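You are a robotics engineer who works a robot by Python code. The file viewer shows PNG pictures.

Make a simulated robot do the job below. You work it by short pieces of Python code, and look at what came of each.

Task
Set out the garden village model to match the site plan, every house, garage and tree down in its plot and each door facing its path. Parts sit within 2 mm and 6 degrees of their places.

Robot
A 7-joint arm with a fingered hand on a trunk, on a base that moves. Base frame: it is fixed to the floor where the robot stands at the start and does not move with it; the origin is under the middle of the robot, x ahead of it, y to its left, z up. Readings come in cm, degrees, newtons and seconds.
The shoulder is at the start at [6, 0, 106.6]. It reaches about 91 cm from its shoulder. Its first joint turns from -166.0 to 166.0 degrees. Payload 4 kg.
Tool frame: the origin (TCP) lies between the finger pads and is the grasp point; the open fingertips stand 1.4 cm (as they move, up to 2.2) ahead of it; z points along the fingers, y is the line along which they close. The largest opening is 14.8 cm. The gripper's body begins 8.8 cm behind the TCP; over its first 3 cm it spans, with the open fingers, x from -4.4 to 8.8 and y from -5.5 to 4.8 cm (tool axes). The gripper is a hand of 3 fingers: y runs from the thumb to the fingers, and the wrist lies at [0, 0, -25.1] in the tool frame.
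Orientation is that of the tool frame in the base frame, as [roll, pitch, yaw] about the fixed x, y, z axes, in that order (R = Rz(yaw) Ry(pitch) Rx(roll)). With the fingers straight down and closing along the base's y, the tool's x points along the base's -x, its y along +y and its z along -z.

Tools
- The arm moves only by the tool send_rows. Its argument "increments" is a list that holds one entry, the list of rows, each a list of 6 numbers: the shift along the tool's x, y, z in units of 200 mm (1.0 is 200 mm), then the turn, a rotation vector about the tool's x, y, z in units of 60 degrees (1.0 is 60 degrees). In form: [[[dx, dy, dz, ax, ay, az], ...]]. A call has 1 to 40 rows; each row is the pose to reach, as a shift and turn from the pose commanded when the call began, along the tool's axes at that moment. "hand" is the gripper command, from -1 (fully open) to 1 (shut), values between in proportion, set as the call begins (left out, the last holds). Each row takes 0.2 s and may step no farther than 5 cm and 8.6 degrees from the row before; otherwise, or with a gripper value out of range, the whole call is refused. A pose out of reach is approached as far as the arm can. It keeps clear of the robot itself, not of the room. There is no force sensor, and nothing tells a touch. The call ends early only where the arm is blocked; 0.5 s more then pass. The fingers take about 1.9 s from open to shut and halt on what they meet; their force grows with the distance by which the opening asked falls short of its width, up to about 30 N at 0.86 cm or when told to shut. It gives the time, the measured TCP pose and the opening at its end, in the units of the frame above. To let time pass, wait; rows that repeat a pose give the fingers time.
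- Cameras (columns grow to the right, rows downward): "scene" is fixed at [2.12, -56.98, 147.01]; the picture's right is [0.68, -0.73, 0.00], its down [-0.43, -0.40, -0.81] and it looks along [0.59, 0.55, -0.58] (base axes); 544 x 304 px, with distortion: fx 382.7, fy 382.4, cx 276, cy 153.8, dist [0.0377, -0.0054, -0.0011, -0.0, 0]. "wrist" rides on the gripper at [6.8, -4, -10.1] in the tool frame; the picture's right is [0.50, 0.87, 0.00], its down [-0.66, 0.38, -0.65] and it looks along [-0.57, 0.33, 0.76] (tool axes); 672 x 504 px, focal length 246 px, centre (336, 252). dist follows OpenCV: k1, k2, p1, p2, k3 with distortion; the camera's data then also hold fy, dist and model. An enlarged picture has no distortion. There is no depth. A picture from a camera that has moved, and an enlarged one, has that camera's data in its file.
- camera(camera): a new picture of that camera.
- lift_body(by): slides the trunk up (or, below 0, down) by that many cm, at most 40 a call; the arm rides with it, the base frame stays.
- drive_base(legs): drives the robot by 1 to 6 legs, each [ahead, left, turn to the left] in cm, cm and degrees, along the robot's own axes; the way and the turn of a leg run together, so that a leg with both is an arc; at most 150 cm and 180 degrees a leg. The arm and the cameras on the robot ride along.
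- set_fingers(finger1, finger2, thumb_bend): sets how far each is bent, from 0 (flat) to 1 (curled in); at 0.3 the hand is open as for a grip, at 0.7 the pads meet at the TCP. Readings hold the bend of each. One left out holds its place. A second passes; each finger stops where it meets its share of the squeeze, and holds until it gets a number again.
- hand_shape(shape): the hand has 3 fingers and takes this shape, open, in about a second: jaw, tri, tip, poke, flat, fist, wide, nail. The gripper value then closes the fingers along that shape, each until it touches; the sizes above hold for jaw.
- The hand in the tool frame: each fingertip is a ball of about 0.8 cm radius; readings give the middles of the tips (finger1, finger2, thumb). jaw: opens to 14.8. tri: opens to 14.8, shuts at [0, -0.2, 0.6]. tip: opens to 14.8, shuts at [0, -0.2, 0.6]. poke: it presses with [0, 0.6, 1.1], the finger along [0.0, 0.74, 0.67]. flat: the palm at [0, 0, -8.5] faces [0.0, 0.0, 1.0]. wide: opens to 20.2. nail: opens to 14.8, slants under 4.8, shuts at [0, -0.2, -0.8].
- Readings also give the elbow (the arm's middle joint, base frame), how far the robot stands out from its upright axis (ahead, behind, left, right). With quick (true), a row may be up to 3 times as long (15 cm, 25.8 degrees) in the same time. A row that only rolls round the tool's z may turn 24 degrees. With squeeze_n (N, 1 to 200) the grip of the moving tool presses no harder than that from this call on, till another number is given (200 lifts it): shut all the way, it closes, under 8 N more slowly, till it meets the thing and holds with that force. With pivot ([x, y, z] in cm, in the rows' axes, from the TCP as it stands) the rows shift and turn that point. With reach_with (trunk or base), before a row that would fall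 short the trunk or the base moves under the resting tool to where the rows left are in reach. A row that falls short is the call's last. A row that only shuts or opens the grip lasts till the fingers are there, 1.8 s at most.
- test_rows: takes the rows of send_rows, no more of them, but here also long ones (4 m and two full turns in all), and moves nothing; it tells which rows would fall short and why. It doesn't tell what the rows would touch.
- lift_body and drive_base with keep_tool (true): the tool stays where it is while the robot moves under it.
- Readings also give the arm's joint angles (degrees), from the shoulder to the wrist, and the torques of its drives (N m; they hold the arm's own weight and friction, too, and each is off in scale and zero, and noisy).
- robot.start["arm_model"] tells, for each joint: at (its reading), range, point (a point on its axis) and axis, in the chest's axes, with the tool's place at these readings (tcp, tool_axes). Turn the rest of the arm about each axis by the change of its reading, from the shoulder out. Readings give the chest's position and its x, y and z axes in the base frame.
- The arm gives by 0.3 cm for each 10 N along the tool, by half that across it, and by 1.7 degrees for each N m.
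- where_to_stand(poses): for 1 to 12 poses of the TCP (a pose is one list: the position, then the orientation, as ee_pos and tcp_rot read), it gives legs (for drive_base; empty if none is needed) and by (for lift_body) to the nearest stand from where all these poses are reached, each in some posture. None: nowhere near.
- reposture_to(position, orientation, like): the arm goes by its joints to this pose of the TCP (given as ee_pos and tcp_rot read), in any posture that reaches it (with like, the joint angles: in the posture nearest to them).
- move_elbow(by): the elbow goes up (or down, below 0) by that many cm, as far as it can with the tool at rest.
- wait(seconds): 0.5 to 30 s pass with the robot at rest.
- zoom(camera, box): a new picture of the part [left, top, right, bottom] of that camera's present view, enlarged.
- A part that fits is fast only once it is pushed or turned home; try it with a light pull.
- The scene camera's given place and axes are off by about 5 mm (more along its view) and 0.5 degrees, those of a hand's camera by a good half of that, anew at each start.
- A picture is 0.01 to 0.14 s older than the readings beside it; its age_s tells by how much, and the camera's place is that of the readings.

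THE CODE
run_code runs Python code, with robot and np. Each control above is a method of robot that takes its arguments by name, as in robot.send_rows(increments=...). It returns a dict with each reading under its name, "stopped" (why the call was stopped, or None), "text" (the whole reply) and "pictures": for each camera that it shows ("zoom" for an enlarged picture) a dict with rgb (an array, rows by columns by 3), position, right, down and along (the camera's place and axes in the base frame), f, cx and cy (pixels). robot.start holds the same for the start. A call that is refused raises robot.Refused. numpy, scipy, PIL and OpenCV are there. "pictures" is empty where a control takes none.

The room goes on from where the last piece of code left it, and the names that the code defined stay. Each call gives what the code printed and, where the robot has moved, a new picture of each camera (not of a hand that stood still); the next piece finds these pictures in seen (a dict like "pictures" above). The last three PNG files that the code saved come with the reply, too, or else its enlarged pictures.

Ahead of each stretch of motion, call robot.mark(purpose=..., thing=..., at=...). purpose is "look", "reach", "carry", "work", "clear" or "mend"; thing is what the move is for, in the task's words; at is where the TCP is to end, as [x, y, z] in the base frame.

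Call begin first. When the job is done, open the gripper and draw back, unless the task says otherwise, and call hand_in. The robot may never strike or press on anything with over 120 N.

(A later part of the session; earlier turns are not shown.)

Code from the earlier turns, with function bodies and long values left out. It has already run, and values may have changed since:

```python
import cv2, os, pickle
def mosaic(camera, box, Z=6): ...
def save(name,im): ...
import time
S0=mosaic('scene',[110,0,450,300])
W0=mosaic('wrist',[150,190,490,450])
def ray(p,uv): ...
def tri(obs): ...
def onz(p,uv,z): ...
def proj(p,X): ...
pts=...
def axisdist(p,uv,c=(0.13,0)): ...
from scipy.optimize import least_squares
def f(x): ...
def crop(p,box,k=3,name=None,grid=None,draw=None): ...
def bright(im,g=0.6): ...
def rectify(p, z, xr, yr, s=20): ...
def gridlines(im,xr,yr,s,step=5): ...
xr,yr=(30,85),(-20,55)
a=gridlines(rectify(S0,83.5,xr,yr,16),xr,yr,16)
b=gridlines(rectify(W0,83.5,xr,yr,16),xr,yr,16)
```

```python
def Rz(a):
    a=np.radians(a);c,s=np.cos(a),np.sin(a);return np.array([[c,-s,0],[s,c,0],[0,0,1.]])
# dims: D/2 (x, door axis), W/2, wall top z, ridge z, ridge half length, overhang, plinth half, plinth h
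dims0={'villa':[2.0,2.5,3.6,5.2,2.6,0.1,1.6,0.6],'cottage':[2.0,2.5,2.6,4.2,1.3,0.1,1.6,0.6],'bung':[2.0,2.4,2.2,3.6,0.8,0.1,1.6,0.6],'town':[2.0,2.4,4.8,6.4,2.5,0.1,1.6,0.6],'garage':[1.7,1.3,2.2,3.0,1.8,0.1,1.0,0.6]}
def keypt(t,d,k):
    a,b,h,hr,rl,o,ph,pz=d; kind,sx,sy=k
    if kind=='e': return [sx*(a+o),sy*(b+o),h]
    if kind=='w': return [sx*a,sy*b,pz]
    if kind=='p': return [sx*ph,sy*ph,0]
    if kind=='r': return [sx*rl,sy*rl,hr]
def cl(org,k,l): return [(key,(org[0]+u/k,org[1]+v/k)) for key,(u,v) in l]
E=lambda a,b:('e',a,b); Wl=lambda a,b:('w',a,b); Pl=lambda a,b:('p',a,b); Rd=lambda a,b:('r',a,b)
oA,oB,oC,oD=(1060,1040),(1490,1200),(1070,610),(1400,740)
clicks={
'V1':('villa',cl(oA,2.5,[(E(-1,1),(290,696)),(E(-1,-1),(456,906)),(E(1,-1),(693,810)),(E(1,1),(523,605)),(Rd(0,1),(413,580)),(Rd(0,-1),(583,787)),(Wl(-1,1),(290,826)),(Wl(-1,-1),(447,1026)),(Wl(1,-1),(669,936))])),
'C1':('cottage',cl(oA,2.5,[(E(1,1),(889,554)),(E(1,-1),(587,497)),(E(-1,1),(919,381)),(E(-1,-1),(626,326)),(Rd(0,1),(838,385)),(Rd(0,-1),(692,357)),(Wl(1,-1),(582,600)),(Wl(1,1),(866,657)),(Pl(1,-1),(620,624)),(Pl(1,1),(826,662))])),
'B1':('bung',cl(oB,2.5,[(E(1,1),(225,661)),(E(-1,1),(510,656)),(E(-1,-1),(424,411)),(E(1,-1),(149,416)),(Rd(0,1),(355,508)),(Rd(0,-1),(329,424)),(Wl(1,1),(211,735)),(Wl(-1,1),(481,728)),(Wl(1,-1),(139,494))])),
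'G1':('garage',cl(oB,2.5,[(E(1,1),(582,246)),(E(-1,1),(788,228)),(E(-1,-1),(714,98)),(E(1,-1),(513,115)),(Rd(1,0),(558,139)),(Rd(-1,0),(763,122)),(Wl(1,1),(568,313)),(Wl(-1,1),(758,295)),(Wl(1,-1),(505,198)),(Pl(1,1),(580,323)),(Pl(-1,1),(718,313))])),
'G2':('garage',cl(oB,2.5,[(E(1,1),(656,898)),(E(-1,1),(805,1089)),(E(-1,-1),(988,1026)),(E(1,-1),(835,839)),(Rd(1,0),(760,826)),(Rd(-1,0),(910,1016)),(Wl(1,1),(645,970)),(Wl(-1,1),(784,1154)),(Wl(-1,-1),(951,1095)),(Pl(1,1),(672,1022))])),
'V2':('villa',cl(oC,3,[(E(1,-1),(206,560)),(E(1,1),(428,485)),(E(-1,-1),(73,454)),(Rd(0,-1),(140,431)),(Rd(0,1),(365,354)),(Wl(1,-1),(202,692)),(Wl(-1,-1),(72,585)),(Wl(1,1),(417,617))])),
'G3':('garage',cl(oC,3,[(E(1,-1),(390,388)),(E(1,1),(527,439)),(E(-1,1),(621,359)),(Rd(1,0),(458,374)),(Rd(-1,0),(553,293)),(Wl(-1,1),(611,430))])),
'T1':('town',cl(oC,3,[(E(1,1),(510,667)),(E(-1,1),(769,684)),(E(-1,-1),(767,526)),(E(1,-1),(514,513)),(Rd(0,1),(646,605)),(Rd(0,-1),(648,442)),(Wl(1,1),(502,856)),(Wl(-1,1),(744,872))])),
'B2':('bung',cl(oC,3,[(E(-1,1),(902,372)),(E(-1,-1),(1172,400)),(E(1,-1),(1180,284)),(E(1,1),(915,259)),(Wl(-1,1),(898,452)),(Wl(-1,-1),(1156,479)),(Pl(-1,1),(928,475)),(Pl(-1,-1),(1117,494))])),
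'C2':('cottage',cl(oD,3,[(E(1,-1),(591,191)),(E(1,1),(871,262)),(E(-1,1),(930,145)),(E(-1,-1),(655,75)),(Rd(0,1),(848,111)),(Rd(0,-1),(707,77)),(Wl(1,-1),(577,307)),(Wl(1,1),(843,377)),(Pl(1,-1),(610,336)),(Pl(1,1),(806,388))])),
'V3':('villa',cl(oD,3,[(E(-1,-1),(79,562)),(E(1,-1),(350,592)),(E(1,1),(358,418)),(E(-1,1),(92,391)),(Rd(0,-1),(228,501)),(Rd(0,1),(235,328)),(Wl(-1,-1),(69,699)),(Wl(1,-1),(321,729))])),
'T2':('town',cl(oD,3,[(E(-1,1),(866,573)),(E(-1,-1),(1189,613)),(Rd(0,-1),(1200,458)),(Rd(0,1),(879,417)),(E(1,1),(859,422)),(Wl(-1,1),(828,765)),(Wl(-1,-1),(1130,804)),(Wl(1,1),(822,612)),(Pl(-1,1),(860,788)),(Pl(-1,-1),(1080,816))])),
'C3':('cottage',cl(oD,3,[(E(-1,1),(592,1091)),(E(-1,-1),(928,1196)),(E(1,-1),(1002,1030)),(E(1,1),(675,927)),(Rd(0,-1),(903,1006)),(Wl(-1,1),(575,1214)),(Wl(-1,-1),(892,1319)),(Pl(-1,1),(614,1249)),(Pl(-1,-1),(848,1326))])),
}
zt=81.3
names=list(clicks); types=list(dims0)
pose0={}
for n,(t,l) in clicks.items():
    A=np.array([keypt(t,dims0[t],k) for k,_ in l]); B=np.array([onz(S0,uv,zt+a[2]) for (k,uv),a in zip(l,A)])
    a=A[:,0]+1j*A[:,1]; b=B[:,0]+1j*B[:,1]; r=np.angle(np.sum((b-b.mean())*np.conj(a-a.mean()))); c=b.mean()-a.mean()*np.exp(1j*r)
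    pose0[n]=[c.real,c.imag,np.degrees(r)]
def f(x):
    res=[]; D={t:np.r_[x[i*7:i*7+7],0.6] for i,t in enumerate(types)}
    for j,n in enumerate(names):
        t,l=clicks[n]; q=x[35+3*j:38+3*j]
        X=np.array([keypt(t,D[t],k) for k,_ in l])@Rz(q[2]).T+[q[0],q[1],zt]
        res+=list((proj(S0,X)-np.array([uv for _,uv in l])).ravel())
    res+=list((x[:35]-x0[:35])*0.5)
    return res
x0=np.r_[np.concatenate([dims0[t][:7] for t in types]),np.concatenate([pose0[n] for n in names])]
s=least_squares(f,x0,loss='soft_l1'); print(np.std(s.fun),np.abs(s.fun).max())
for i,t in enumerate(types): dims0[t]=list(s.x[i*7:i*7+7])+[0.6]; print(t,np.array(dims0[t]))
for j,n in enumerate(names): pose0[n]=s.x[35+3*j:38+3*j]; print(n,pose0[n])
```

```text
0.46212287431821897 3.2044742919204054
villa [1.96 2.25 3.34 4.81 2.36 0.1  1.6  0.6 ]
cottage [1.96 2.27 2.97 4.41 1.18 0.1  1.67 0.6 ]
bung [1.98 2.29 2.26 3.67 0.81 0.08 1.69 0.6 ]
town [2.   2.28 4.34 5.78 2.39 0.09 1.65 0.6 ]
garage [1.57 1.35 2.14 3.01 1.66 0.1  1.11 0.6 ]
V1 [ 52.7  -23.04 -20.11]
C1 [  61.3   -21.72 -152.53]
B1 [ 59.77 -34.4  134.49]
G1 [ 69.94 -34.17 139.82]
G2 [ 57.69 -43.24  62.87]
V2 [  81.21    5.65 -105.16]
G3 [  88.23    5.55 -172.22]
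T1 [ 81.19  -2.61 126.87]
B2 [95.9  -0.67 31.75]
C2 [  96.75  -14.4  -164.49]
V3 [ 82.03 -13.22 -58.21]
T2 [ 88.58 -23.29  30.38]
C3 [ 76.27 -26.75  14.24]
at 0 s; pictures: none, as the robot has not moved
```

```python
lib=r'''
import numpy as np, cv2, copy
from scipy.spatial import ConvexHull
from scipy.spatial.transform import Rotation as Rot
from scipy.ndimage import gaussian_filter1d
def Rz(a):
    a=np.radians(a);c,s=np.cos(a),np.sin(a);return np.array([[c,-s,0],[s,c,0],[0,0,1.]])
def rv(v): return Rot.from_rotvec(np.radians(v)).as_matrix()
def orth(M):
    u,_,vt=np.linalg.svd(M); return u@vt
P={}; PRI={}; V={}; TYP={}
def setp(k,v,sig=None,mean=None):
    P[k]=np.array(v,float)
    if sig is not None: PRI[k]=(np.array(v if mean is None else mean,float),np.broadcast_to(np.array(sig,float),P[k].shape).copy())
def addview(name,p,cam,sig=(0.05,0.06)):
    V[name]=dict(p=p,cam=cam,R=orth(np.array([p['right'],p['down'],p['along']],float).T),t=np.array(p['position'],float),mask=None,pyr={})
    setp('v_'+name,np.zeros(6),[sig[0]]*3+[sig[1]]*3)
def camof(name,P=P):
    v=V[name]; c=P['cam_'+v['cam']]; n=P['v_'+name]
    R=rv(n[3:])@v['R']; t=v['t']+n[:3]+R@c[:3]; R=R@rv(c[3:])
    return R,t
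def pcam(name):
    R,t=camof(name); p=V[name]['p']
    return dict(rgb=p['rgb'],position=t,right=R[:,0],down=R[:,1],along=R[:,2],f=p['f'],cx=p['cx'],cy=p['cy'])
def prj(name,X,cam=None):
    R,t=cam if cam is not None else camof(name); p=V[name]['p']; Y=(X-t)@R
    z=np.maximum(Y[...,2],0.1)
    return np.stack([Y[...,0]/z*p['f']+p['cx'],Y[...,1]/z*p['f']+p['cy']],-1)
def seg(A,B,n,m=0.1):
    A=np.array(A,float);B=np.array(B,float); t=np.linspace(m,1-m,n)[:,None]; return A+(B-A)*t, np.repeat((B-A)[None]/np.linalg.norm(B-A),n,0)
SQ=[(1,1),(-1,1),(-1,-1),(1,-1)]
def house_edges(t,d):
    a,b,h,hr,rl,o,ph,pz=d[:8]; A=[];B=[];L=[]
    e=[(sx*(a+o),sy*(b+o),h) for sx,sy in SQ]; w=[(sx*a,sy*b,pz) for sx,sy in SQ]; p=[(sx*ph,sy*ph,0.0) for sx,sy in SQ]
    r=[(sx*rl,0,hr) if t=='garage' else (0,sy*rl,hr) for sx,sy in SQ]
    for i in range(4):
        j=(i+1)%4
        A+=[e[i],e[i],w[i],w[i],p[i],p[i]]; B+=[e[j],r[i],w[j],(w[i][0],w[i][1],h),p[j],(p[i][0],p[i][1],pz)]; L+=[0,1,2,3,4,5]
    A.append(r[0]);B.append(r[2]);L.append(1)
    A=np.array(A,float);B=np.array(B,float); n=14; tt=np.linspace(.08,.92,n)[None,:,None]
    X=(A[:,None]+(B-A)[:,None]*tt).reshape(-1,3); T=np.repeat((B-A)/np.linalg.norm(B-A,axis=1)[:,None],n,0)
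    return X,T,np.repeat(L,n)
def box(x0,x1,y0,y1,z0,z1): return np.array([(x,y,z) for x in(x0,x1) for y in(y0,y1) for z in(z0,z1)],float)
def house_solids(t,d):
    a,b,h,hr,rl,o,ph,pz=d[:8]
    S=[box(-ph,ph,-ph,ph,0,pz),box(-a,a,-b,b,pz,h),np.array([(sx*(a+o),sy*(b+o),h) for sx,sy in SQ]+[(s*rl,0,hr) if t=='garage' else (0,s*rl,hr) for s in(1,-1)],float)]
    if t in('villa','bung'): S.append(np.array([(x,y,z) for x in(0,a+o+0.15) for y,z in((-1.05,h-0.03),(1.05,h-0.03),(0,h+1.15))],float))
    if t!='garage': S.append(box(-0.85,-0.25,0.85,1.5,h,hr+0.35))
    return S
def tree_edges(d,c):
    rc,rz,zc,rb,hb=d[:5]; n=48; th=np.linspace(0,2*np.pi,n,endpoint=False)
    s=np.array([rc,rc,rz]); q=(c-[0,0,zc])/s; D=np.linalg.norm(q); u=q/D; e1=np.cross(u,[0.01,0.013,1]); e1/=np.linalg.norm(e1); e2=np.cross(u,e1)
    X=[(u/D+np.sqrt(1-1/D**2)*(np.cos(th)[:,None]*e1+np.sin(th)[:,None]*e2))*s+[0,0,zc]]; T=[(-np.sin(th)[:,None]*e1+np.cos(th)[:,None]*e2)*s]; L=[0]*n
    for k,z in((2,hb),(4,0)):
        X.append(np.c_[rb*np.cos(th),rb*np.sin(th),np.full(n,z)]); T.append(np.c_[-np.sin(th),np.cos(th),0*th]); L+=[k]*n
    az=np.arctan2(c[1],c[0]); da=np.arccos(min(0.999,rb/max(np.hypot(c[0],c[1]),1e-3)))
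    for sg in(1,-1):
        x,t=seg((rb*np.cos(az+sg*da),rb*np.sin(az+sg*da),0),(rb*np.cos(az+sg*da),rb*np.sin(az+sg*da),hb),5,0.2); X.append(x);T.append(t);L+=[3]*5
    T=np.concatenate(T); return np.concatenate(X),T/np.linalg.norm(T,axis=1)[:,None],np.array(L)
def tree_solids(d):
    rc,rz,zc,rb,hb=d[:5]; th=np.linspace(0,2*np.pi,16,endpoint=False); ph=np.linspace(-1.4,1.4,9)
    cyl=lambda r,z0,z1:np.array([(r*np.cos(a),r*np.sin(a),z) for a in th for z in(z0,z1)])
    return [np.array([(rc*np.cos(a)*np.cos(b),rc*np.sin(a)*np.cos(b),zc+rz*np.sin(b)) for a in th for b in ph])*[.98,.98,1],cyl(rb*.99,0,hb),cyl(0.27,0,zc)]
def istree(t): return t in('oak','cherry')
def opose(o,P=P):
    q=P['o_'+o]
    if len(q)==3: return Rz(q[2]),np.array([q[0],q[1],P['zt'][0]])
    return rv([q[4],q[5],0])@Rz(q[3]),q[:3]
PLOTS={}
def bpose(P=P):
    q=P['board']; return Rz(q[3]),q[:3]
def plot_edges(k,P):
    kind=PLOTS[k][0]; c=P['pl_'+k]; hs=P['hs'][{'H':0,'G':1,'T':2}[kind]]
    if kind=='T':
        th=np.linspace(0,2*np.pi,32,endpoint=False); return np.c_[c[0]+hs*np.cos(th),c[1]+hs*np.sin(th),0*th],np.c_[-np.sin(th),np.cos(th),0*th],np.zeros(32,int)
    Q=[(c[0]+sx*hs,c[1]+sy*hs,0) for sx,sy in SQ]; l=[seg(Q[i],Q[(i+1)%4],10,0.1) for i in range(4)]
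    return np.concatenate([x for x,_ in l]),np.concatenate([t for _,t in l]),np.zeros(40,int)
def model(o,cpos,P=P):
    if o.startswith('pl_') or o=='rim':
        R,t=bpose(P)
        if o=='rim':
            a,b=P['bsize']; Q=[(sx*a,sy*b,0) for sx,sy in SQ]; l=[seg(Q[i],Q[(i+1)%4],40,0.02) for i in range(4)]
            X,T,L=np.concatenate([x for x,_ in l]),np.concatenate([t for _,t in l]),np.zeros(160,int)
        else: X,T,L=plot_edges(o[3:],P)
    else:
        R,t=opose(o,P); ty=TYP[o]; d=P['d_'+ty]
        X,T,L=tree_edges(d,(cpos-t)@R) if istree(ty) else house_edges(ty,d)
    return X@R.T+t,T@R.T,L
def deps(o):
    if o=='rim': return ['board','bsize']
    if o.startswith('pl_'): return ['board',o,'hs']
    return ['o_'+o,'d_'+TYP[o]]+(['zt'] if len(P['o_'+o])==3 else [])
_hc={}
def hulls(o):
    ty=TYP[o]; d=P['d_'+ty]; key=(ty,tuple(np.round(d,3)))
    if key not in _hc: _hc[key]=[np.unique(np.round(ConvexHull(s).equations,6),axis=0) for s in (tree_solids(d) if istree(ty) else house_solids(ty,d))]
    return _hc[key]
def hidden(X,c,o,eps):
    R,t=opose(o); x=(X-t)@R; cc=(c-t)@R; d=cc-x; out=np.zeros(len(X),bool)
    dn=d/np.linalg.norm(d,axis=1)[:,None]; w=np.array([0,0,2.5])-x; near=np.linalg.norm(w-(w*dn).sum(1)[:,None]*dn,axis=1)<5
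    if not near.any(): return out
    x=x[near];d=d[near];h=np.zeros(len(x),bool)
    for E in hulls(o):
        num=-(x@E[:,:3].T+E[:,3]+eps); den=d@E[:,:3].T
        with np.errstate(divide='ignore',invalid='ignore'): tt=num/den
        t0=np.where(den<0,tt,0).max(1).clip(0); t1=np.where(den>0,tt,1).min(1).clip(None,1)
        h|=(t0<t1)
    out[near]=h; return out
def visible(name,o,occ):
    R,t=camof(name); X,T,L=model(o,t); uv=prj(name,X); H,W=V[name]['p']['rgb'].shape[:2]
    ok=((X-t)@R[:,2]>1)&(uv[:,0]>12)&(uv[:,0]<W-12)&(uv[:,1]>12)&(uv[:,1]<H-12)
    if ok.any():
        if o in TYP:
            ok&=~hidden(X,t,o,0.012)
            Rb,tb=bpose(); xb=(X-tb)@Rb; cb=(t-tb)@Rb; s=(0-xb[:,2])/(cb[2]-xb[:,2]); hit=xb+(cb-xb)*s[:,None]
            ok&=~((xb[:,2]<-0.1)&(abs(hit[:,0])<P['bsize'][0])&(abs(hit[:,1])<P['bsize'][1]))
        for q in occ:
            if q!=o: ok&=~hidden(X,t,q,-0.12)
        m=V[name]['mask']
        if m is not None:
            k=m.shape[1]/W; ii=np.clip((uv*k).astype(int),0,[m.shape[1]-1,m.shape[0]-1]); ok&=m[ii[:,1],ii[:,0]]==0
    return X,T,L,uv,ok
def pyr(name,s):
    v=V[name]
    if s not in v['pyr']:
        im=v['p']['rgb'].astype(np.float32)
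        v['pyr']={s:cv2.GaussianBlur(im,(0,0),0.6*s) if s>1 else im}
    return v['pyr'][s]
def measure(name,o,occ,rng,skip=(),thr=1.5):
    X,T,L,uv,ok=visible(name,o,occ); ok&=~np.isin(L,skip)
    tg=prj(name,X+T*0.01)-uv; ln=np.linalg.norm(tg,axis=1); tg/=np.maximum(ln,1e-9)[:,None]
    R,t=camof(name); sc=V[name]['p']['f']/np.maximum((X-t)@R[:,2],1); ok&=ln>0.002*sc
    idx=np.where(ok)[0]
    if len(idx)==0: return None
    uv=uv[idx];tg=tg[idx];nr=np.c_[-tg[:,1],tg[:,0]]
    s=max(1,int(round(rng/8))); im=pyr(name,s); m=int(np.ceil(rng/s*2))+6; ds=np.arange(-m,m+1)*0.5*s
    G=uv[:,None,None]+nr[:,None,None]*ds[None,:,None,None]+tg[:,None,None]*(np.array([-2,-1,0,1,2.])*s)[None,None,:,None]
    G=G.astype(np.float32).reshape(len(idx),-1,2)
    pr=cv2.remap(im,G[...,0],G[...,1],cv2.INTER_LINEAR).reshape(len(idx),len(ds),5,3).mean(2)
    g=np.linalg.norm(gaussian_filter1d(pr,1.6,axis=1,order=1,mode='nearest'),axis=2)*2
    pk=(g>=np.roll(g,1,1))&(g>=np.roll(g,-1,1))&(abs(ds)<=rng)
    sco=np.where(pk,np.sqrt(g)*np.exp(-0.5*(ds/(rng*0.8))**2),0); j=sco.argmax(1).clip(1,len(ds)-2); r=np.arange(len(idx))
    a,b,c=g[r,j-1],g[r,j],g[r,j+1]; d=ds[j]+0.5*s*np.clip(0.5*(a-c)/np.minimum(a-2*b+c,-1e-6),-1,1)
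    good=(b>thr)&(sco.max(1)>0)&(pr.sum(2).min(1)>0)
    if o=='rim' or o.startswith('pl_'):
        gr=(pr[...,1]-np.maximum(pr[...,0],pr[...,2]))/np.maximum(pr[...,1],1)
        ga=gr[r,(j-6).clip(0)];gb=gr[r,(j+6).clip(None,len(ds)-1)]
        good&=(np.maximum(ga,gb)>0.12)&(np.minimum(ga,gb)<0.08)
    if good.sum()==0: return None
    return dict(v=name,o=o,idx=idx[good],uv=(uv+nr*d[:,None])[good],n=nr[good],w=np.minimum(1,b[good]/6)**.5,nvis=len(idx),L=L[idx[good]])
def resid(ob,P=P):
    cam=camof(ob['v'],P); X=model(ob['o'],cam[1],P)[0][ob['idx']]
    return ((prj(ob['v'],X,cam)-ob['uv'])*ob['n']).sum(1)
def solve(obs,free,c=1.0,it=4,sig=1.5,extra=None):
    obs=[o for o in obs if o]; off={};n=0
    for k in free: off[k]=n;n+=len(P[k])
    for _ in range(it):
        A=np.eye(n)*1e-4;b=np.zeros(n)
        for ob in obs:
            ks=[k for k in deps(ob['o'])+['cam_'+V[ob['v']]['cam'],'v_'+ob['v']] if k in off]
            if not ks: continue
            r=resid(ob); J=[];I=[]
            for k in ks:
                for i in range(len(P[k])):
                    P[k][i]+=1e-4; J.append((resid(ob)-r)/1e-4); P[k][i]-=1e-4; I.append(off[k]+i)
            J=np.array(J).T; w=ob['w']/(1+(r/c)**2)**1.5/sig**2
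            A[np.ix_(I,I)]+=J.T@(J*w[:,None]); b[I]-=J.T@(w*r)
        for k in free:
            if k in PRI:
                m,s=PRI[k]; I=off[k]+np.arange(len(m)); A[I,I]+=1/s**2; b[I]-=(P[k]-m)/s**2
        if extra:
            r=np.asarray(extra()); J=np.zeros((len(r),n))
            for k in free:
                for i in range(len(P[k])):
                    P[k][i]+=1e-4; J[:,off[k]+i]=(np.asarray(extra())-r)/1e-4; P[k][i]-=1e-4
            A+=J.T@J; b-=J.T@r
        dx=np.linalg.solve(A,b)
        for k in free: P[k]+=dx[off[k]:off[k]+len(P[k])]
    C=np.sqrt(np.diag(np.linalg.inv(A))); return {k:C[off[k]:off[k]+len(P[k])] for k in free}
def fit(pairs,free,occ,rngs=(12,6,3),skip=(),extra=None,keep=()):
    for rng in rngs:
        obs=[measure(v,o,occ[v] if isinstance(occ,dict) else occ,rng,skip) for v,o in pairs]; obs=[o for o in obs if o]
        sd=solve(obs+list(keep),free,c=max(1.0,rng/3),extra=extra,sig=max(1.5,rng/3))
    return obs,sd
def report(obs):
    for v in dict.fromkeys(o['v'] for o in obs):
        print(v,' '.join('%s:%d/%d,%.1f'%(o['o'],(abs(resid(o))<1.5).sum(),o['nvis'],np.median(abs(resid(o)))) for o in obs if o['v']==v))
def overlay(name,objs,occ,bx=None,k=1,g=0.7,dot=1):
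    im=V[name]['p']['rgb']
    if bx is None: bx=[0,0,im.shape[1],im.shape[0]]
    x0,y0,x1,y1=bx
    if k<1: im=cv2.GaussianBlur(im,(0,0),0.35/k)
    im=cv2.warpAffine(im,np.array([[k,0,-x0*k],[0,k,-y0*k]],float),(int((x1-x0)*k),int((y1-y0)*k)),flags=cv2.INTER_CUBIC)
    im=(255*(im/255.)**g).astype(np.uint8)
    for o in objs:
        X,T,L,uv,ok=visible(name,o,occ)
        for u in (uv[ok]-[x0,y0])*k: cv2.circle(im,(int(round(u[0]*8)),int(round(u[1]*8))),int(8*dot),(255,0,255) if o not in TYP else (0,255,255),-1,cv2.LINE_AA,3)
    return im
'''
open('lib.py','w').write(lib); exec(lib)
setp('cam_scene',np.zeros(6),[0.5,0.5,0.9,0.5,0.5,0.5]); setp('cam_wrist',np.zeros(6),[0.3,0.3,0.5,0.3,0.3,0.3])
addview('S0',S0,'scene',sig=(0.001,0.001)); addview('W0',W0,'wrist')
setp('zt',[81.3],3); setp('board',[58.7,16.1,83.2,-4.8],[5,5,3,5]); setp('bsize',[17.8,29.7],2); setp('hs',[1.73,1.12,1.08],0.3)
plots={'Tfar':('H',68.8,38.5,-90,'town'),'VfarL':('H',67.7,25,90,'villa'),'Cfar':('H',66.1,16.3,180,'cottage'),'Gfar':('G',66,9,180,'garage'),'VfarR':('H',64.9,1.8,180,'villa'),'Bend':('H',61.5,-9.2,90,'bung'),'Cend':('H',51.7,-8.4,90,'cottage'),
'Cnear':('H',53.2,40.1,0,'cottage'),'GnearL':('G',52.2,33.1,0,'garage'),'Bnear':('H',52.1,26.1,0,'bung'),'Vnear':('H',51.4,17.4,0,'villa'),'GnearR':('G',50.3,10.2,0,'garage'),'Tnear':('H',50.2,2.9,0,'town'),
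'O1':('T',75.5,39.1,0,'oak'),'K1':('T',74,20.2,0,'cherry'),'O2':('T',72.5,5.1,0,'oak'),'O3':('T',70.5,-8.4,0,'oak'),'K2':('T',45.6,37.9,0,'cherry'),'O4':('T',44.6,22.3,0,'oak'),'K3':('T',43.3,-3.3,0,'cherry')}
P['board'][2]=83.5
Rb,tb=bpose()
for k,v in plots.items():
    PLOTS[k]=(v[0],v[3],v[4]); setp('pl_'+k,((np.array([v[1],v[2],83.5])-tb)@Rb)[:2],0.5)
for t in types: setp('d_'+t,dims0[t],[0.2]*7+[0.1])
for n in names: TYP[n]=clicks[n][0]; setp('o_'+n,pose0[n],[2,2,10])
setp('d_oak',[1.35,1.45,3.1,1.0,0.6],0.2); setp('d_cherry',[1.35,1.55,3.1,1.0,0.6],0.2)
for n,t,k in(('K_a','cherry','ch1'),('K_b','cherry','ch2'),('K_c','cherry','ch3'),('O_a','oak','oak1'),('O_b','oak','oak2'),('O_c','oak','oak3'),('O_d','oak','oak4')):
    TYP[n]=t; X=onz(S0,pts[k][0],81.3+3.1); setp('o_'+n,[X[0],X[1],0],[2,2,0.01])
parts=list(TYP)
m=np.zeros(S0['rgb'].shape[:2],np.uint8); cv2.fillPoly(m,[np.array([(0,0),(600,0),(600,590),(730,780),(690,880),(720,1000),(800,1180),(870,1450),(800,1510),(730,1470),(640,1220),(540,985),(330,1010),(320,1100),(150,1380),(40,1350),(90,1030),(180,880),(210,700),(150,300)])],1); V['S0']['mask']=m
m=np.zeros(W0['rgb'].shape[:2],np.uint8); cv2.fillPoly(m,[np.array([(1005,780),(1060,720),(1150,715),(1205,790),(1240,1400),(960,1400)]),np.array([(2040,500),(1860,1200),(2040,1300)]),np.array([(0,0),(120,0),(95,300),(70,440),(170,620),(330,1220),(0,1400)])],1); V['W0']['mask']=m
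t=time.time()
obs,sd=fit([('S0',o) for o in parts],['o_'+o for o in parts]+['d_'+t for t in set(TYP.values())],parts,rngs=(6,4,3),skip=(4,5))
report(obs); print(time.time()-t)
save('o1.png',overlay('S0',parts+['rim']+['pl_'+k for k in PLOTS],parts,[600,550,1950,1700],1))
save('o2.png',overlay('W0',parts+['rim']+['pl_'+k for k in PLOTS],parts,[50,100,2000,1150],0.8))
```

```text
S0 V1:161/176,0.2 C1:169/172,0.2 B1:168/184,0.2 G1:145/181,0.3 G2:163/181,0.3 V2:168/171,0.3 G3:147/150,0.2 T1:157/171,0.3 B2:144/146,0.2 C2:169/178,0.2 V3:145/164,0.5 T2:127/137,0.2 C3:168/181,0.2 K_a:90/91,0.2 K_b:85/91,0.3 K_c:86/96,0.3 O_a:90/95,0.4 O_b:96/100,0.3 O_c:79/83,0.2 O_d:95/102,0.3
2.2504334449768066
at 0 s; pictures: o1.png, o2.png
```

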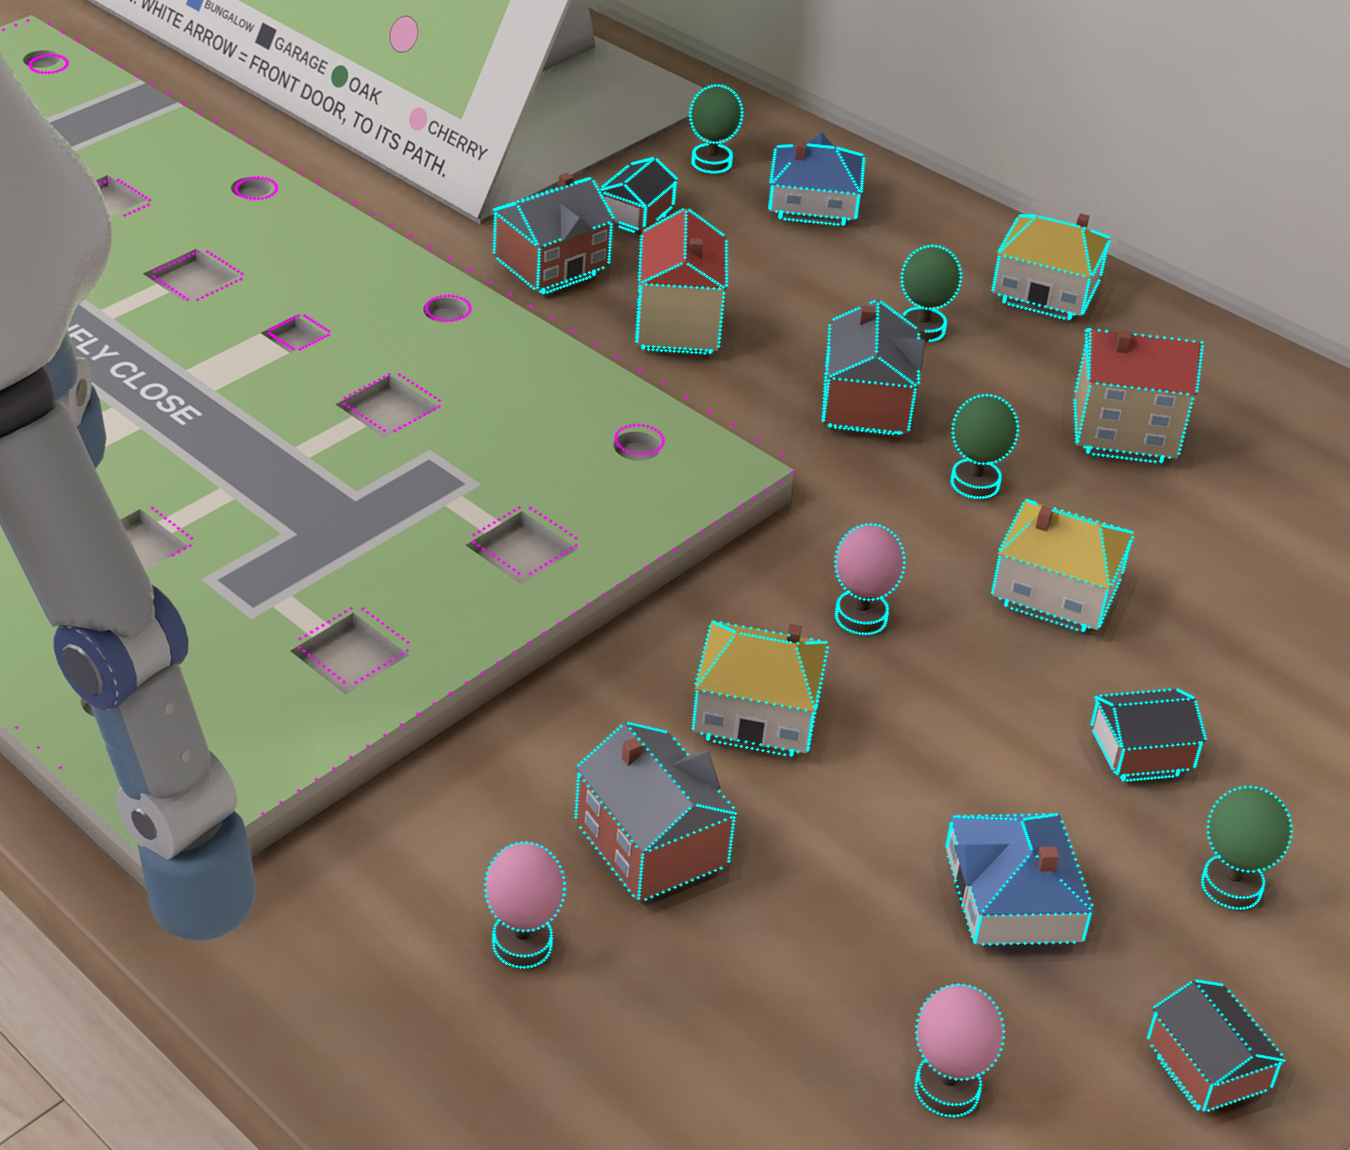

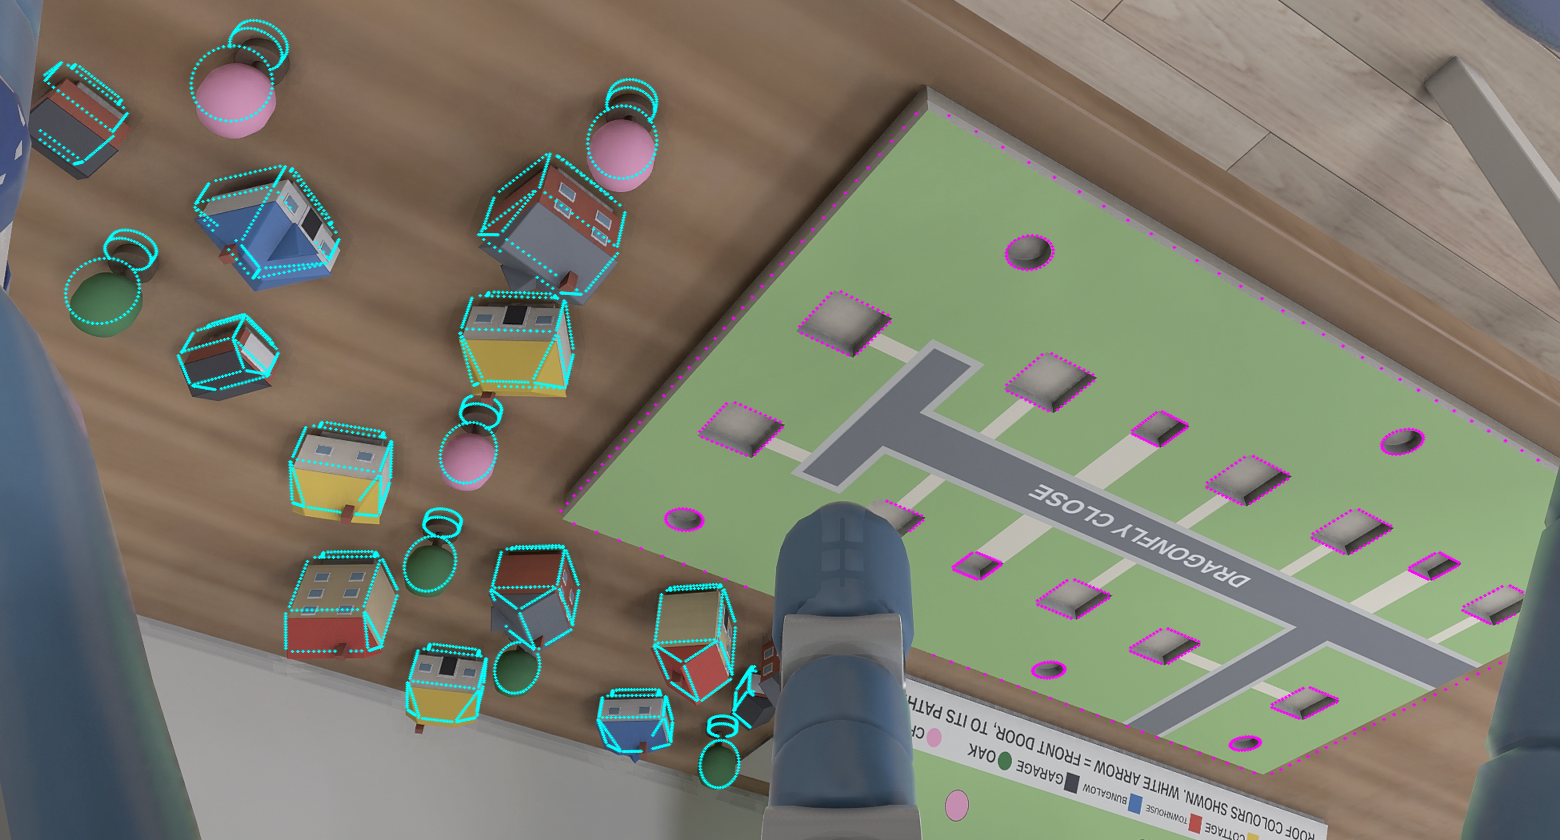

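```python
treeof=dict(ch1='K_a',ch2='K_b',ch3='K_c',oak1='O_a',oak2='O_b',oak3='O_c',oak4='O_d')
holeof=dict(h1='O3',h3='K1',h4='O1')
def ex():
    r=[]
    for k,o in treeof.items():
        R,t=opose(o); X=t+[0,0,P['d_'+TYP[o]][2]]; r+=list(prj('W0',X)-pts[k][1])
    Rb,tb=bpose()
    for k,o in holeof.items():
        X=Rb@np.r_[P['pl_'+o],0]+tb; r+=list(prj('W0',X)-pts[k][1])+list(prj('S0',X)-pts[k][0])
    a,b=P['bsize']
    for c,s0,w0 in(((a,-b),(1393,1021),(754,747)),((a,b),(632,566),(1629,1067)),((-a,b),(66,779),None),((-a,-b),None,(1211,238))):
        X=Rb@np.r_[c,0]+tb
        if s0: r+=list(prj('S0',X)-s0)
        if w0: r+=list(prj('W0',X)-w0)
    return np.array(r)/1.0
allp=['o_'+o for o in parts]+['d_'+t for t in set(TYP.values())]
cams=['cam_scene','cam_wrist','zt','board','bsize']
sd=solve(obs,allp+cams+['pl_'+o for o in holeof.values()],extra=ex,it=5)
print(ex()); [print(k,P[k],sd[k]) for k in cams]
pl=['pl_'+k for k in PLOTS]
obs1,sd=fit([(v,o) for v in('S0','W0') for o in pl],pl,parts,rngs=(14,8,4))
obs,sd=fit([(v,o) for v in('S0','W0') for o in parts+pl+['rim']],allp+cams+pl+['hs'],parts,rngs=(5,3,2.5),skip=(4,5))
report(obs); [print(k,P[k],sd[k]) for k in cams+['hs']+['d_'+t for t in set(TYP.values())]]
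save('o2.png',overlay('W0',parts+['rim']+pl,parts,[50,100,2000,1150],0.8))
```

```text
[-0.07  0.41  0.1   0.32 -0.35 -0.8   0.02  0.1  -0.53 -1.01  0.19  0.36  0.26 -0.27  0.65  0.36  0.53  0.54  0.58  0.64  0.49  0.81  0.17  0.46  0.15  0.67
 -0.36 -0.53 -0.19  0.43 -0.76  0.11 -0.69 -0.48  0.28 -0.77 -0.1  -0.59]
cam_scene [-0.08 -0.55  0.86 -0.39  0.12 -0.1 ] [0.27 0.28 0.48 0.07 0.18 0.14]
cam_wrist [-0.08 -0.19 -0.08  0.2   0.18  0.19] [0.23 0.25 0.38 0.08 0.15 0.18]
zt [81.22] [0.41]
board [58.78 16.34 82.88 -4.79] [0.37 0.39 0.43 0.23]
bsize [17.68 29.5 ] [0.11 0.19]
S0 V1:174/176,0.2 C1:170/172,0.2 B1:177/184,0.2 G1:158/181,0.2 G2:163/181,0.3 V2:163/171,0.3 G3:143/146,0.1 T1:168/175,0.2 B2:149/151,0.1 C2:173/178,0.1 V3:148/166,0.4 T2:128/137,0.1 C3:176/182,0.3 K_a:90/91,0.2 K_b:86/91,0.3 K_c:85/96,0.3 O_a:92/95,0.5 O_b:98/100,0.3 O_c:78/82,0.2 O_d:95/102,0.3 pl_VfarL:17/17,0.1 pl_Cfar:36/40,0.1 pl_Gfar:30/40,0.0 pl_VfarR:36/40,0.0 pl_Bend:36/40,0.0 pl_Cend:36/40,0.1 pl_Tnear:7/11,0.2 pl_O1:28/32,0.1 pl_K1:32/32,0.1 pl_O2:32/32,0.0 pl_O3:32/32,0.1 pl_K2:9/9,0.0 rim:110/113,0.1
W0 V1:170/173,0.2 C1:180/185,0.2 B1:173/179,0.2 G1:175/182,0.1 G2:110/114,0.2 G3:84/86,0.2 T1:178/182,0.1 B2:165/170,0.1 C2:172/177,0.1 V3:161/170,0.3 T2:150/152,0.1 C3:171/173,0.1 K_a:88/90,0.3 K_b:85/92,0.4 K_c:89/99,0.3 O_a:93/99,0.4 O_b:98/102,0.2 O_c:38/41,0.5 O_d:93/102,0.3 pl_Tfar:35/40,0.1 pl_VfarL:36/40,0.1 pl_Cfar:37/40,0.1 pl_Gfar:30/40,0.0 pl_VfarR:9/13,0.1 pl_Bend:36/40,0.0 pl_Cend:36/40,0.1 pl_Cnear:27/30,0.0 pl_GnearL:28/40,0.0 pl_Bnear:37/40,0.0 pl_Vnear:37/40,0.0 pl_GnearR:29/40,0.0 pl_Tnear:36/40,0.0 pl_O1:26/32,0.1 pl_K1:32/32,0.1 pl_O3:32/32,0.1 pl_O4:32/32,0.1 pl_K3:32/32,0.1 rim:118/126,0.0
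cam_scene [-0.12 -0.6   1.   -0.49  0.13 -0.12] [0.26 0.26 0.42 0.03 0.18 0.13]
cam_wrist [-0.11 -0.17 -0.01  0.28  0.2   0.19] [0.23 0.24 0.37 0.03 0.14 0.17]
zt [81.17] [0.38]
board [58.65 16.16 82.91 -4.74] [0.34 0.33 0.37 0.22]
bsize [17.66 29.41] [0.08 0.13]
hs [1.71 1.12 1.06] [0.01 0.01 0.01]
d_town [1.95 2.24 4.33 5.81 2.35 0.11 1.65 0.61] [0.01 0.01 0.04 0.04 0.02 0.01 0.2  0.04]
d_oak [1.41 1.59 3.07 1.03 0.56] [0.01 0.02 0.04 0.01 0.04]
d_bung [1.96 2.25 2.25 3.71 0.75 0.1  1.69 0.6 ] [0.01 0.01 0.04 0.04 0.02 0.01 0.2  0.04]
d_cottage [1.95 2.25 2.97 4.42 1.13 0.09 1.67 0.6 ] [0.01 0.01 0.04 0.04 0.01 0.01 0.2  0.04]
d_cherry [1.4  1.68 3.08 1.03 0.59] [0.01 0.02 0.04 0.01 0.04]
d_garage [1.56 1.36 2.15 3.06 1.63 0.11 1.11 0.58] [0.01 0.01 0.04 0.04 0.01 0.01 0.2  0.04]
d_villa [1.95 2.25 3.36 4.81 2.31 0.1  1.6  0.61] [0.01 0.01 0.04 0.04 0.02 0.01 0.2  0.04]
at 0 s; pictures: o2.png
```

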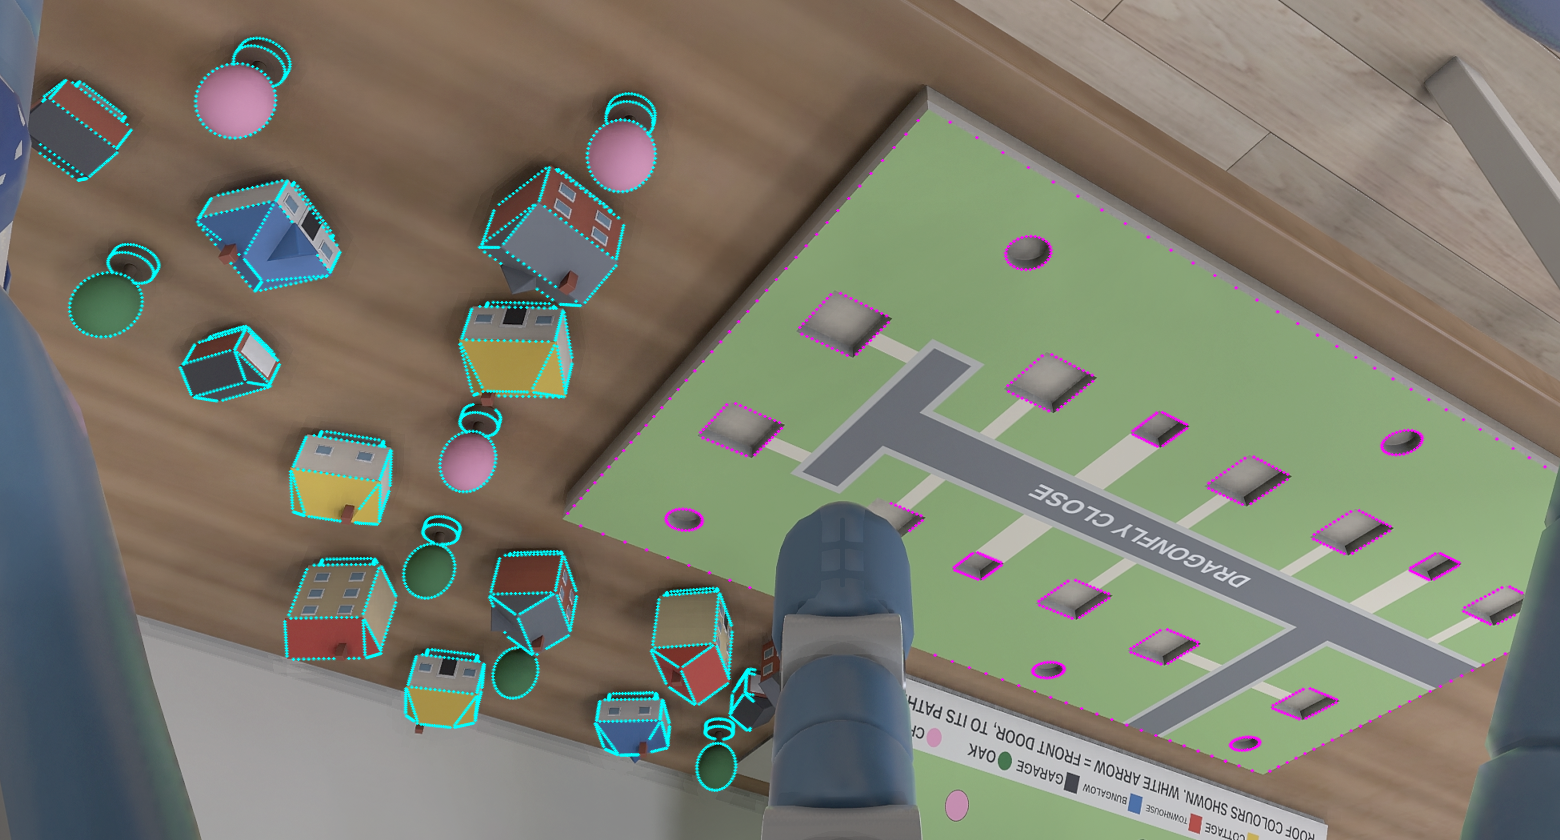

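```python
lib2=r'''
AM=robot.start['arm_model']; Q0=np.array(AM['at']); AX=np.array(AM['axis'],float); AX/=np.linalg.norm(AX,axis=1)[:,None]; PT=np.array(AM['point'],float); RNG=np.array(AM['range'],float)
def fk(q):
    R=np.eye(3);t=np.zeros(3);ax=[];pt=[]
    for i in range(7):
        ax.append(R@AX[i]);pt.append(R@PT[i]+t); Ri=rv(AX[i]*(q[i]-Q0[i])); t=R@(PT[i]-Ri@PT[i])+t; R=R@Ri
    return R@orth(np.array(AM['tool_axes']).T),R@np.array(AM['tcp'])+t,np.array(ax),np.array(pt)
def ik(R,p,q,n=80):
    q=np.array(q,float)
    for _ in range(n):
        Rc,pc,ax,pt=fk(q); e=np.r_[p-pc,Rot.from_matrix(R@Rc.T).as_rotvec()*30]
        if np.linalg.norm(e)<0.01: break
        J=np.r_[np.cross(ax,pc-pt).T,ax.T*30]; dq=np.degrees(J.T@np.linalg.solve(J@J.T+4*np.eye(6),e))
        q=np.clip(q+dq/max(1,abs(dq).max()/15),RNG[:,0],RNG[:,1])
    return q,np.linalg.norm(e)
ST={'r':robot.start}; LOG=[]
def note(r):
    ST['r']=r; LOG.append({k:v for k,v in r.items() if k not in('pictures','text')}); return r
def cur():
    r=ST['r']; return Rot.from_euler('xyz',r['tcp_rot'],degrees=True).as_matrix(),np.array(r['ee_pos'],float)
def down(yaw): return Rz(yaw)@np.diag([1.,-1,-1])
def yawof(R): return np.degrees(np.arctan2(R[1,0]-R[0,1]*-1 if False else R[1,0]+R[0,1],R[0,0]-R[1,1]))
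def wrap(a): return (a+180)%360-180
def sm(t): t=np.clip(t,0,1); return t*t*(3-2*t)
def trap(t,a=0.25):
    t=np.clip(t,0,1); v=1/(1-a)
    return np.where(t<a,v*t*t/(2*a),np.where(t>1-a,1-v*(1-t)**2/(2*a),v*(t-a/2)))
def interpR(R0,R1,s,turn=None):
    dy=wrap(yawof(R1)-yawof(R0)) if turn is None else turn
    d=Rot.from_matrix(R0.T@Rz(-dy)@R1).as_rotvec()
    return Rz(dy*s)@R0@Rot.from_rotvec(d*s).as_matrix()
def rows_of(poses,R0,p0):
    rows=[];prev=np.zeros(3)
    for R,p in poses:
        w=Rot.from_matrix(R0.T@R).as_rotvec(); n=np.linalg.norm(w)
        if n>1e-6:
            w2=w*(n-2*np.pi)/n
            if np.linalg.norm(w2-prev)<np.linalg.norm(w-prev): w=w2
        prev=w; rows.append([float(v) for v in np.r_[R0.T@(p-p0)/20,np.degrees(w)/60]])
    return rows
def steps(poses,R0,p0):
    a=[(R0,p0)]+list(poses)
    return max(np.linalg.norm(a[i+1][1]-a[i][1]) for i in range(len(poses))),max(np.degrees(Rot.from_matrix(a[i][0].T@a[i+1][0]).magnitude()) for i in range(len(poses)))
def arc(R0,p0,R1,p1,zc=None,turn=None,vmax=4.4,wmax=8.3,lead=0.55,tail=0.55,vz=2.6):
    # rise, travel and descend, blended into one flowing path
    if zc is None: zc=max(p0[2],p1[2])
    dy=wrap(yawof(R1)-yawof(R0)) if turn is None else turn
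    ang=np.hypot(dy,np.degrees(Rot.from_matrix(R0.T@Rz(-dy)@R1).magnitude()))
    up,dn=zc-p0[2],zc-p1[2]; d=np.linalg.norm((p1-p0)[:2])
    Tu=max(1.5*up/vz,3) if up>0.05 else 0; Td=max(1.5*dn/vz,3) if dn>0.05 else 0
    Tt=max(d/vmax,ang/wmax); ra=min(3.,max(Tt,1.5)); Tt=max(Tt+ra,2*ra)
    t1=Tu*lead; T=max(t1+Tt+Td*tail,Tu+Td*0.8); n=int(np.ceil(T)); out=[]
    for t in np.linspace(0,T,n+1)[1:]:
        s=float(trap((t-t1)/Tt,ra/Tt)); z=p0[2]+(up*sm(t/Tu) if Tu else up*t/T)-(dn*sm((t-(T-Td))/Td) if Td else dn*t/T)
        out.append((interpR(R0,R1,s,dy),np.r_[p0[:2]+(p1-p0)[:2]*s,z]))
    return out
def go(poses,frm=None,**kw):
    R0,p0=frm if frm is not None else cur()
    r=note(robot.send_rows(increments=[rows_of(poses,R0,p0)],**kw)); R,p=cur()
    print('rows',len(poses),'stopped',r['stopped'],'pos err',p-poses[-1][1],'rot err',np.degrees(Rot.from_matrix(R@poses[-1][0].T).as_rotvec()),'q',r['joint angles'],'chest',r['chest position'],'t',r['clock'])
    return r
def test(poses):
    R0,p0=cur(); return robot.test_rows(increments=[rows_of(poses,R0,p0)])['text']
'''
open('lib2.py','w').write(lib2); exec(lib2)
print([round(yawof(down(a)),1) for a in (10,100,-120)])
for o in parts: print(o,P['o_'+o])
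# reach of the wrist from the shoulder
print([(e,round(np.linalg.norm(fk([0,30,0,e,0,60,0])[3][5]-PT[1]),1)) for e in (2,10,20,30,40,60,147)])
R0,p0=cur(); q=P['o_V1']; R1=down(q[2]); p1=np.r_[q[:2],92.5]+R1@[0,2.3,0]
path=arc(R0,p0,R1,p1,turn=q[2]-180,tail=0.0); print(len(path),steps(path,R0,p0),p1); print(test(path))
```

```text
[np.float64(10.0), np.float64(100.0), np.float64(-120.0)]
V1 [ 52.88 -22.92 -20.  ]
C1 [  61.38  -21.65 -152.17]
B1 [ 59.94 -34.18 134.75]
G1 [ 70.   -33.98 139.93]
G2 [ 57.94 -42.96  63.17]
V2 [  80.8     5.24 -104.75]
G3 [  87.62    5.05 -172.25]
T1 [ 80.81  -2.9  127.17]
B2 [95.31 -1.04 31.7 ]
C2 [  96.27  -14.54 -164.22]
V3 [ 81.75 -13.34 -57.76]
T2 [ 88.29 -23.29  30.95]
C3 [ 76.22 -26.65  14.53]
K_a [ 46.26 -22.21  -0.  ]
K_b [ 51.36 -36.82   0.  ]
K_c [ 69.42 -21.33   0.  ]
O_a [ 66.36 -39.71   0.  ]
O_b [ 80.6  -20.06   0.  ]
O_c [ 89.46 -11.65   0.  ]
O_d [95.21  5.67  0.  ]
[(2, np.float64(66.1)), (10, np.float64(66.4)), (20, np.float64(66.3)), (30, np.float64(65.6)), (40, np.float64(64.5)), (60, np.float64(60.8)), (147, np.float64(25.8))]
28 (np.float64(2.78302408623286), np.float64(8.032114923972761)) [ 52.09 -25.08  92.5 ]
every row is in reach
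fingertips at the last pose, as now bent (base frame): [[57.3, -31.4, 91.9], [44.0, -26.6, 91.9], [54.9, -17.5, 91.9]]
at 0 s; pictures: scene, wrist
```

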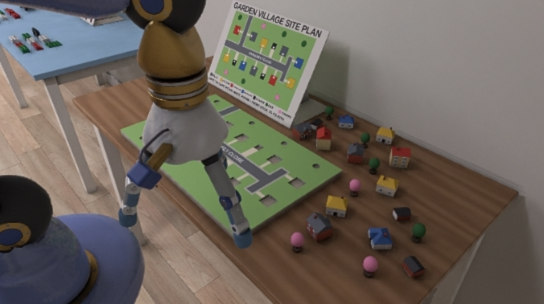

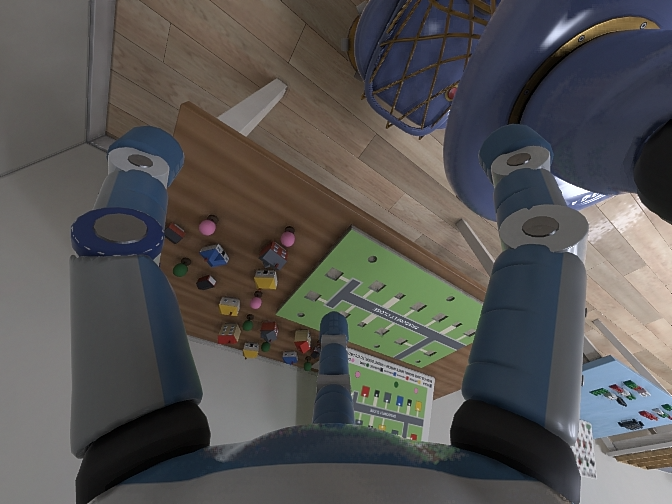

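```python
def ztip(r): return 1.4-0.8*((r-4.5)/3.7)**2
def gframe(width,rf,rb=0.8):
    F=np.array([0,0.5*rf,ztip(rf)]); rt=width+2*rb-0.5*rf
    for _ in range(5): rt=np.sqrt((width+2*rb)**2-(ztip(rt)-F[2])**2)-0.5*rf
    T=np.array([0,-rt,ztip(rt)]); u=(F-T)/np.linalg.norm(F-T); Rg=np.array([[1,0,0],u,np.cross([1,0,0],u)]).T
    return Rg,(F+T)/2,rt
def toolpose(yaw,c,Rg,og):
    R=down(yaw)@Rg.T; return R,np.array(c,float)-R@og
Rg,og,rt=gframe(4.55,1.5); print(Rg,og,rt)
q=P['o_V1']; R1,p1=toolpose(q[2],[q[0],q[1],90.5],Rg,og); print(p1)
R0,p0=cur(); path=arc(R0,p0,R1,p1,turn=q[2]-180,tail=0.0,vz=1.4); print(len(path),steps(path,R0,p0))
robot.mark(purpose='reach',thing='villa',at=[float(v) for v in p1])
r=go(path,hand=-0.4); print(r['text'])
```

```text
[[ 1.    0.   -0.  ]
 [ 0.    1.    0.08]
 [ 0.   -0.08  1.  ]] [ 0.   -2.32  1.11] 5.381196223338601
[ 52.06 -25.17  91.43]
28 (np.float64(1.8111973565628954), np.float64(8.033984546731306))
rows 28 stopped None pos err [ 0.05 -0.13 -0.18] rot err [-0.3  0.  -0.1] q [7.5, 43.0, -35.9, 84.7, 31.3, 63.2, 58.9] chest [0.12, 0.0, 106.58] t 6.1
clock: 6.1
ee_pos: [52.11, -25.3, 91.25]
tcp_rot: [-175.8, -0.1, -20.1]
finger_gap: 10.33
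shape: jaw
bend: [0.42, 0.42, 0.42]
fingertips: [[5.13, 2.94, 0.62], [-5.06, 3.01, 0.62], [0.02, -6.05, 0.56]]
joint angles: [7.5, 43.0, -35.9, 84.7, 31.3, 63.2, 58.9]
joint torques: [0.05, -16.65, -2.81, -5.75, 0.15, -0.04, -0.11]
elbow: [30.72, -5.46, 129.12]
joints allow a turn about the tool's z of: [130.0, -290.0]
trunk travel left (down, up): [-50.1, 8.9]
robot x, y, heading: [0.15, 0.18, 0.1]
stands out: [62.4, 28.5, 31.2, 32.5]
chest position: [0.12, 0.0, 106.58]
chest axes: [[1.0, 0.0, 0.0001], [0.0, 1.0, -0.0001], [-0.0001, 0.0001, 1.0]]
at 6 s; pictures: scene, wrist
```

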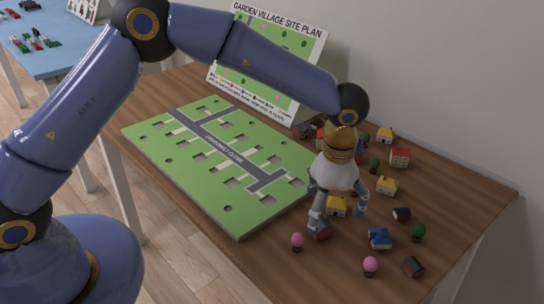

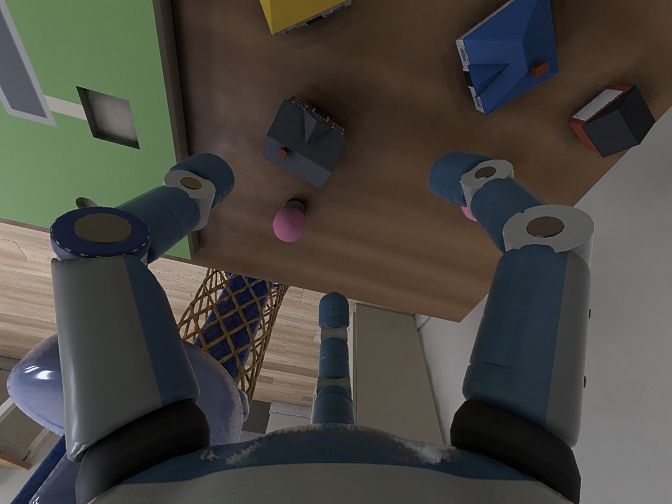

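```python
W1=mosaic('wrist',[0,0,672,504],Z=4); save('W1.png',W1['rgb'])
S1=mosaic('scene',[110,85,450,300],Z=6); save('S1.png',S1['rgb'])
print(W1['position'],r['pictures']['wrist']['position'],S1['position'])
```

```text
Traceback (most recent call last):
  File "code17", line 4, in <module>
    print(W1['position'],r['pictures']['wrist']['position'],S1['position'])
                         ~~~~~~~~~~~~~^^^^^^^^^
KeyError: 'wrist'
at 6 s; pictures: none, as the robot has not moved
```

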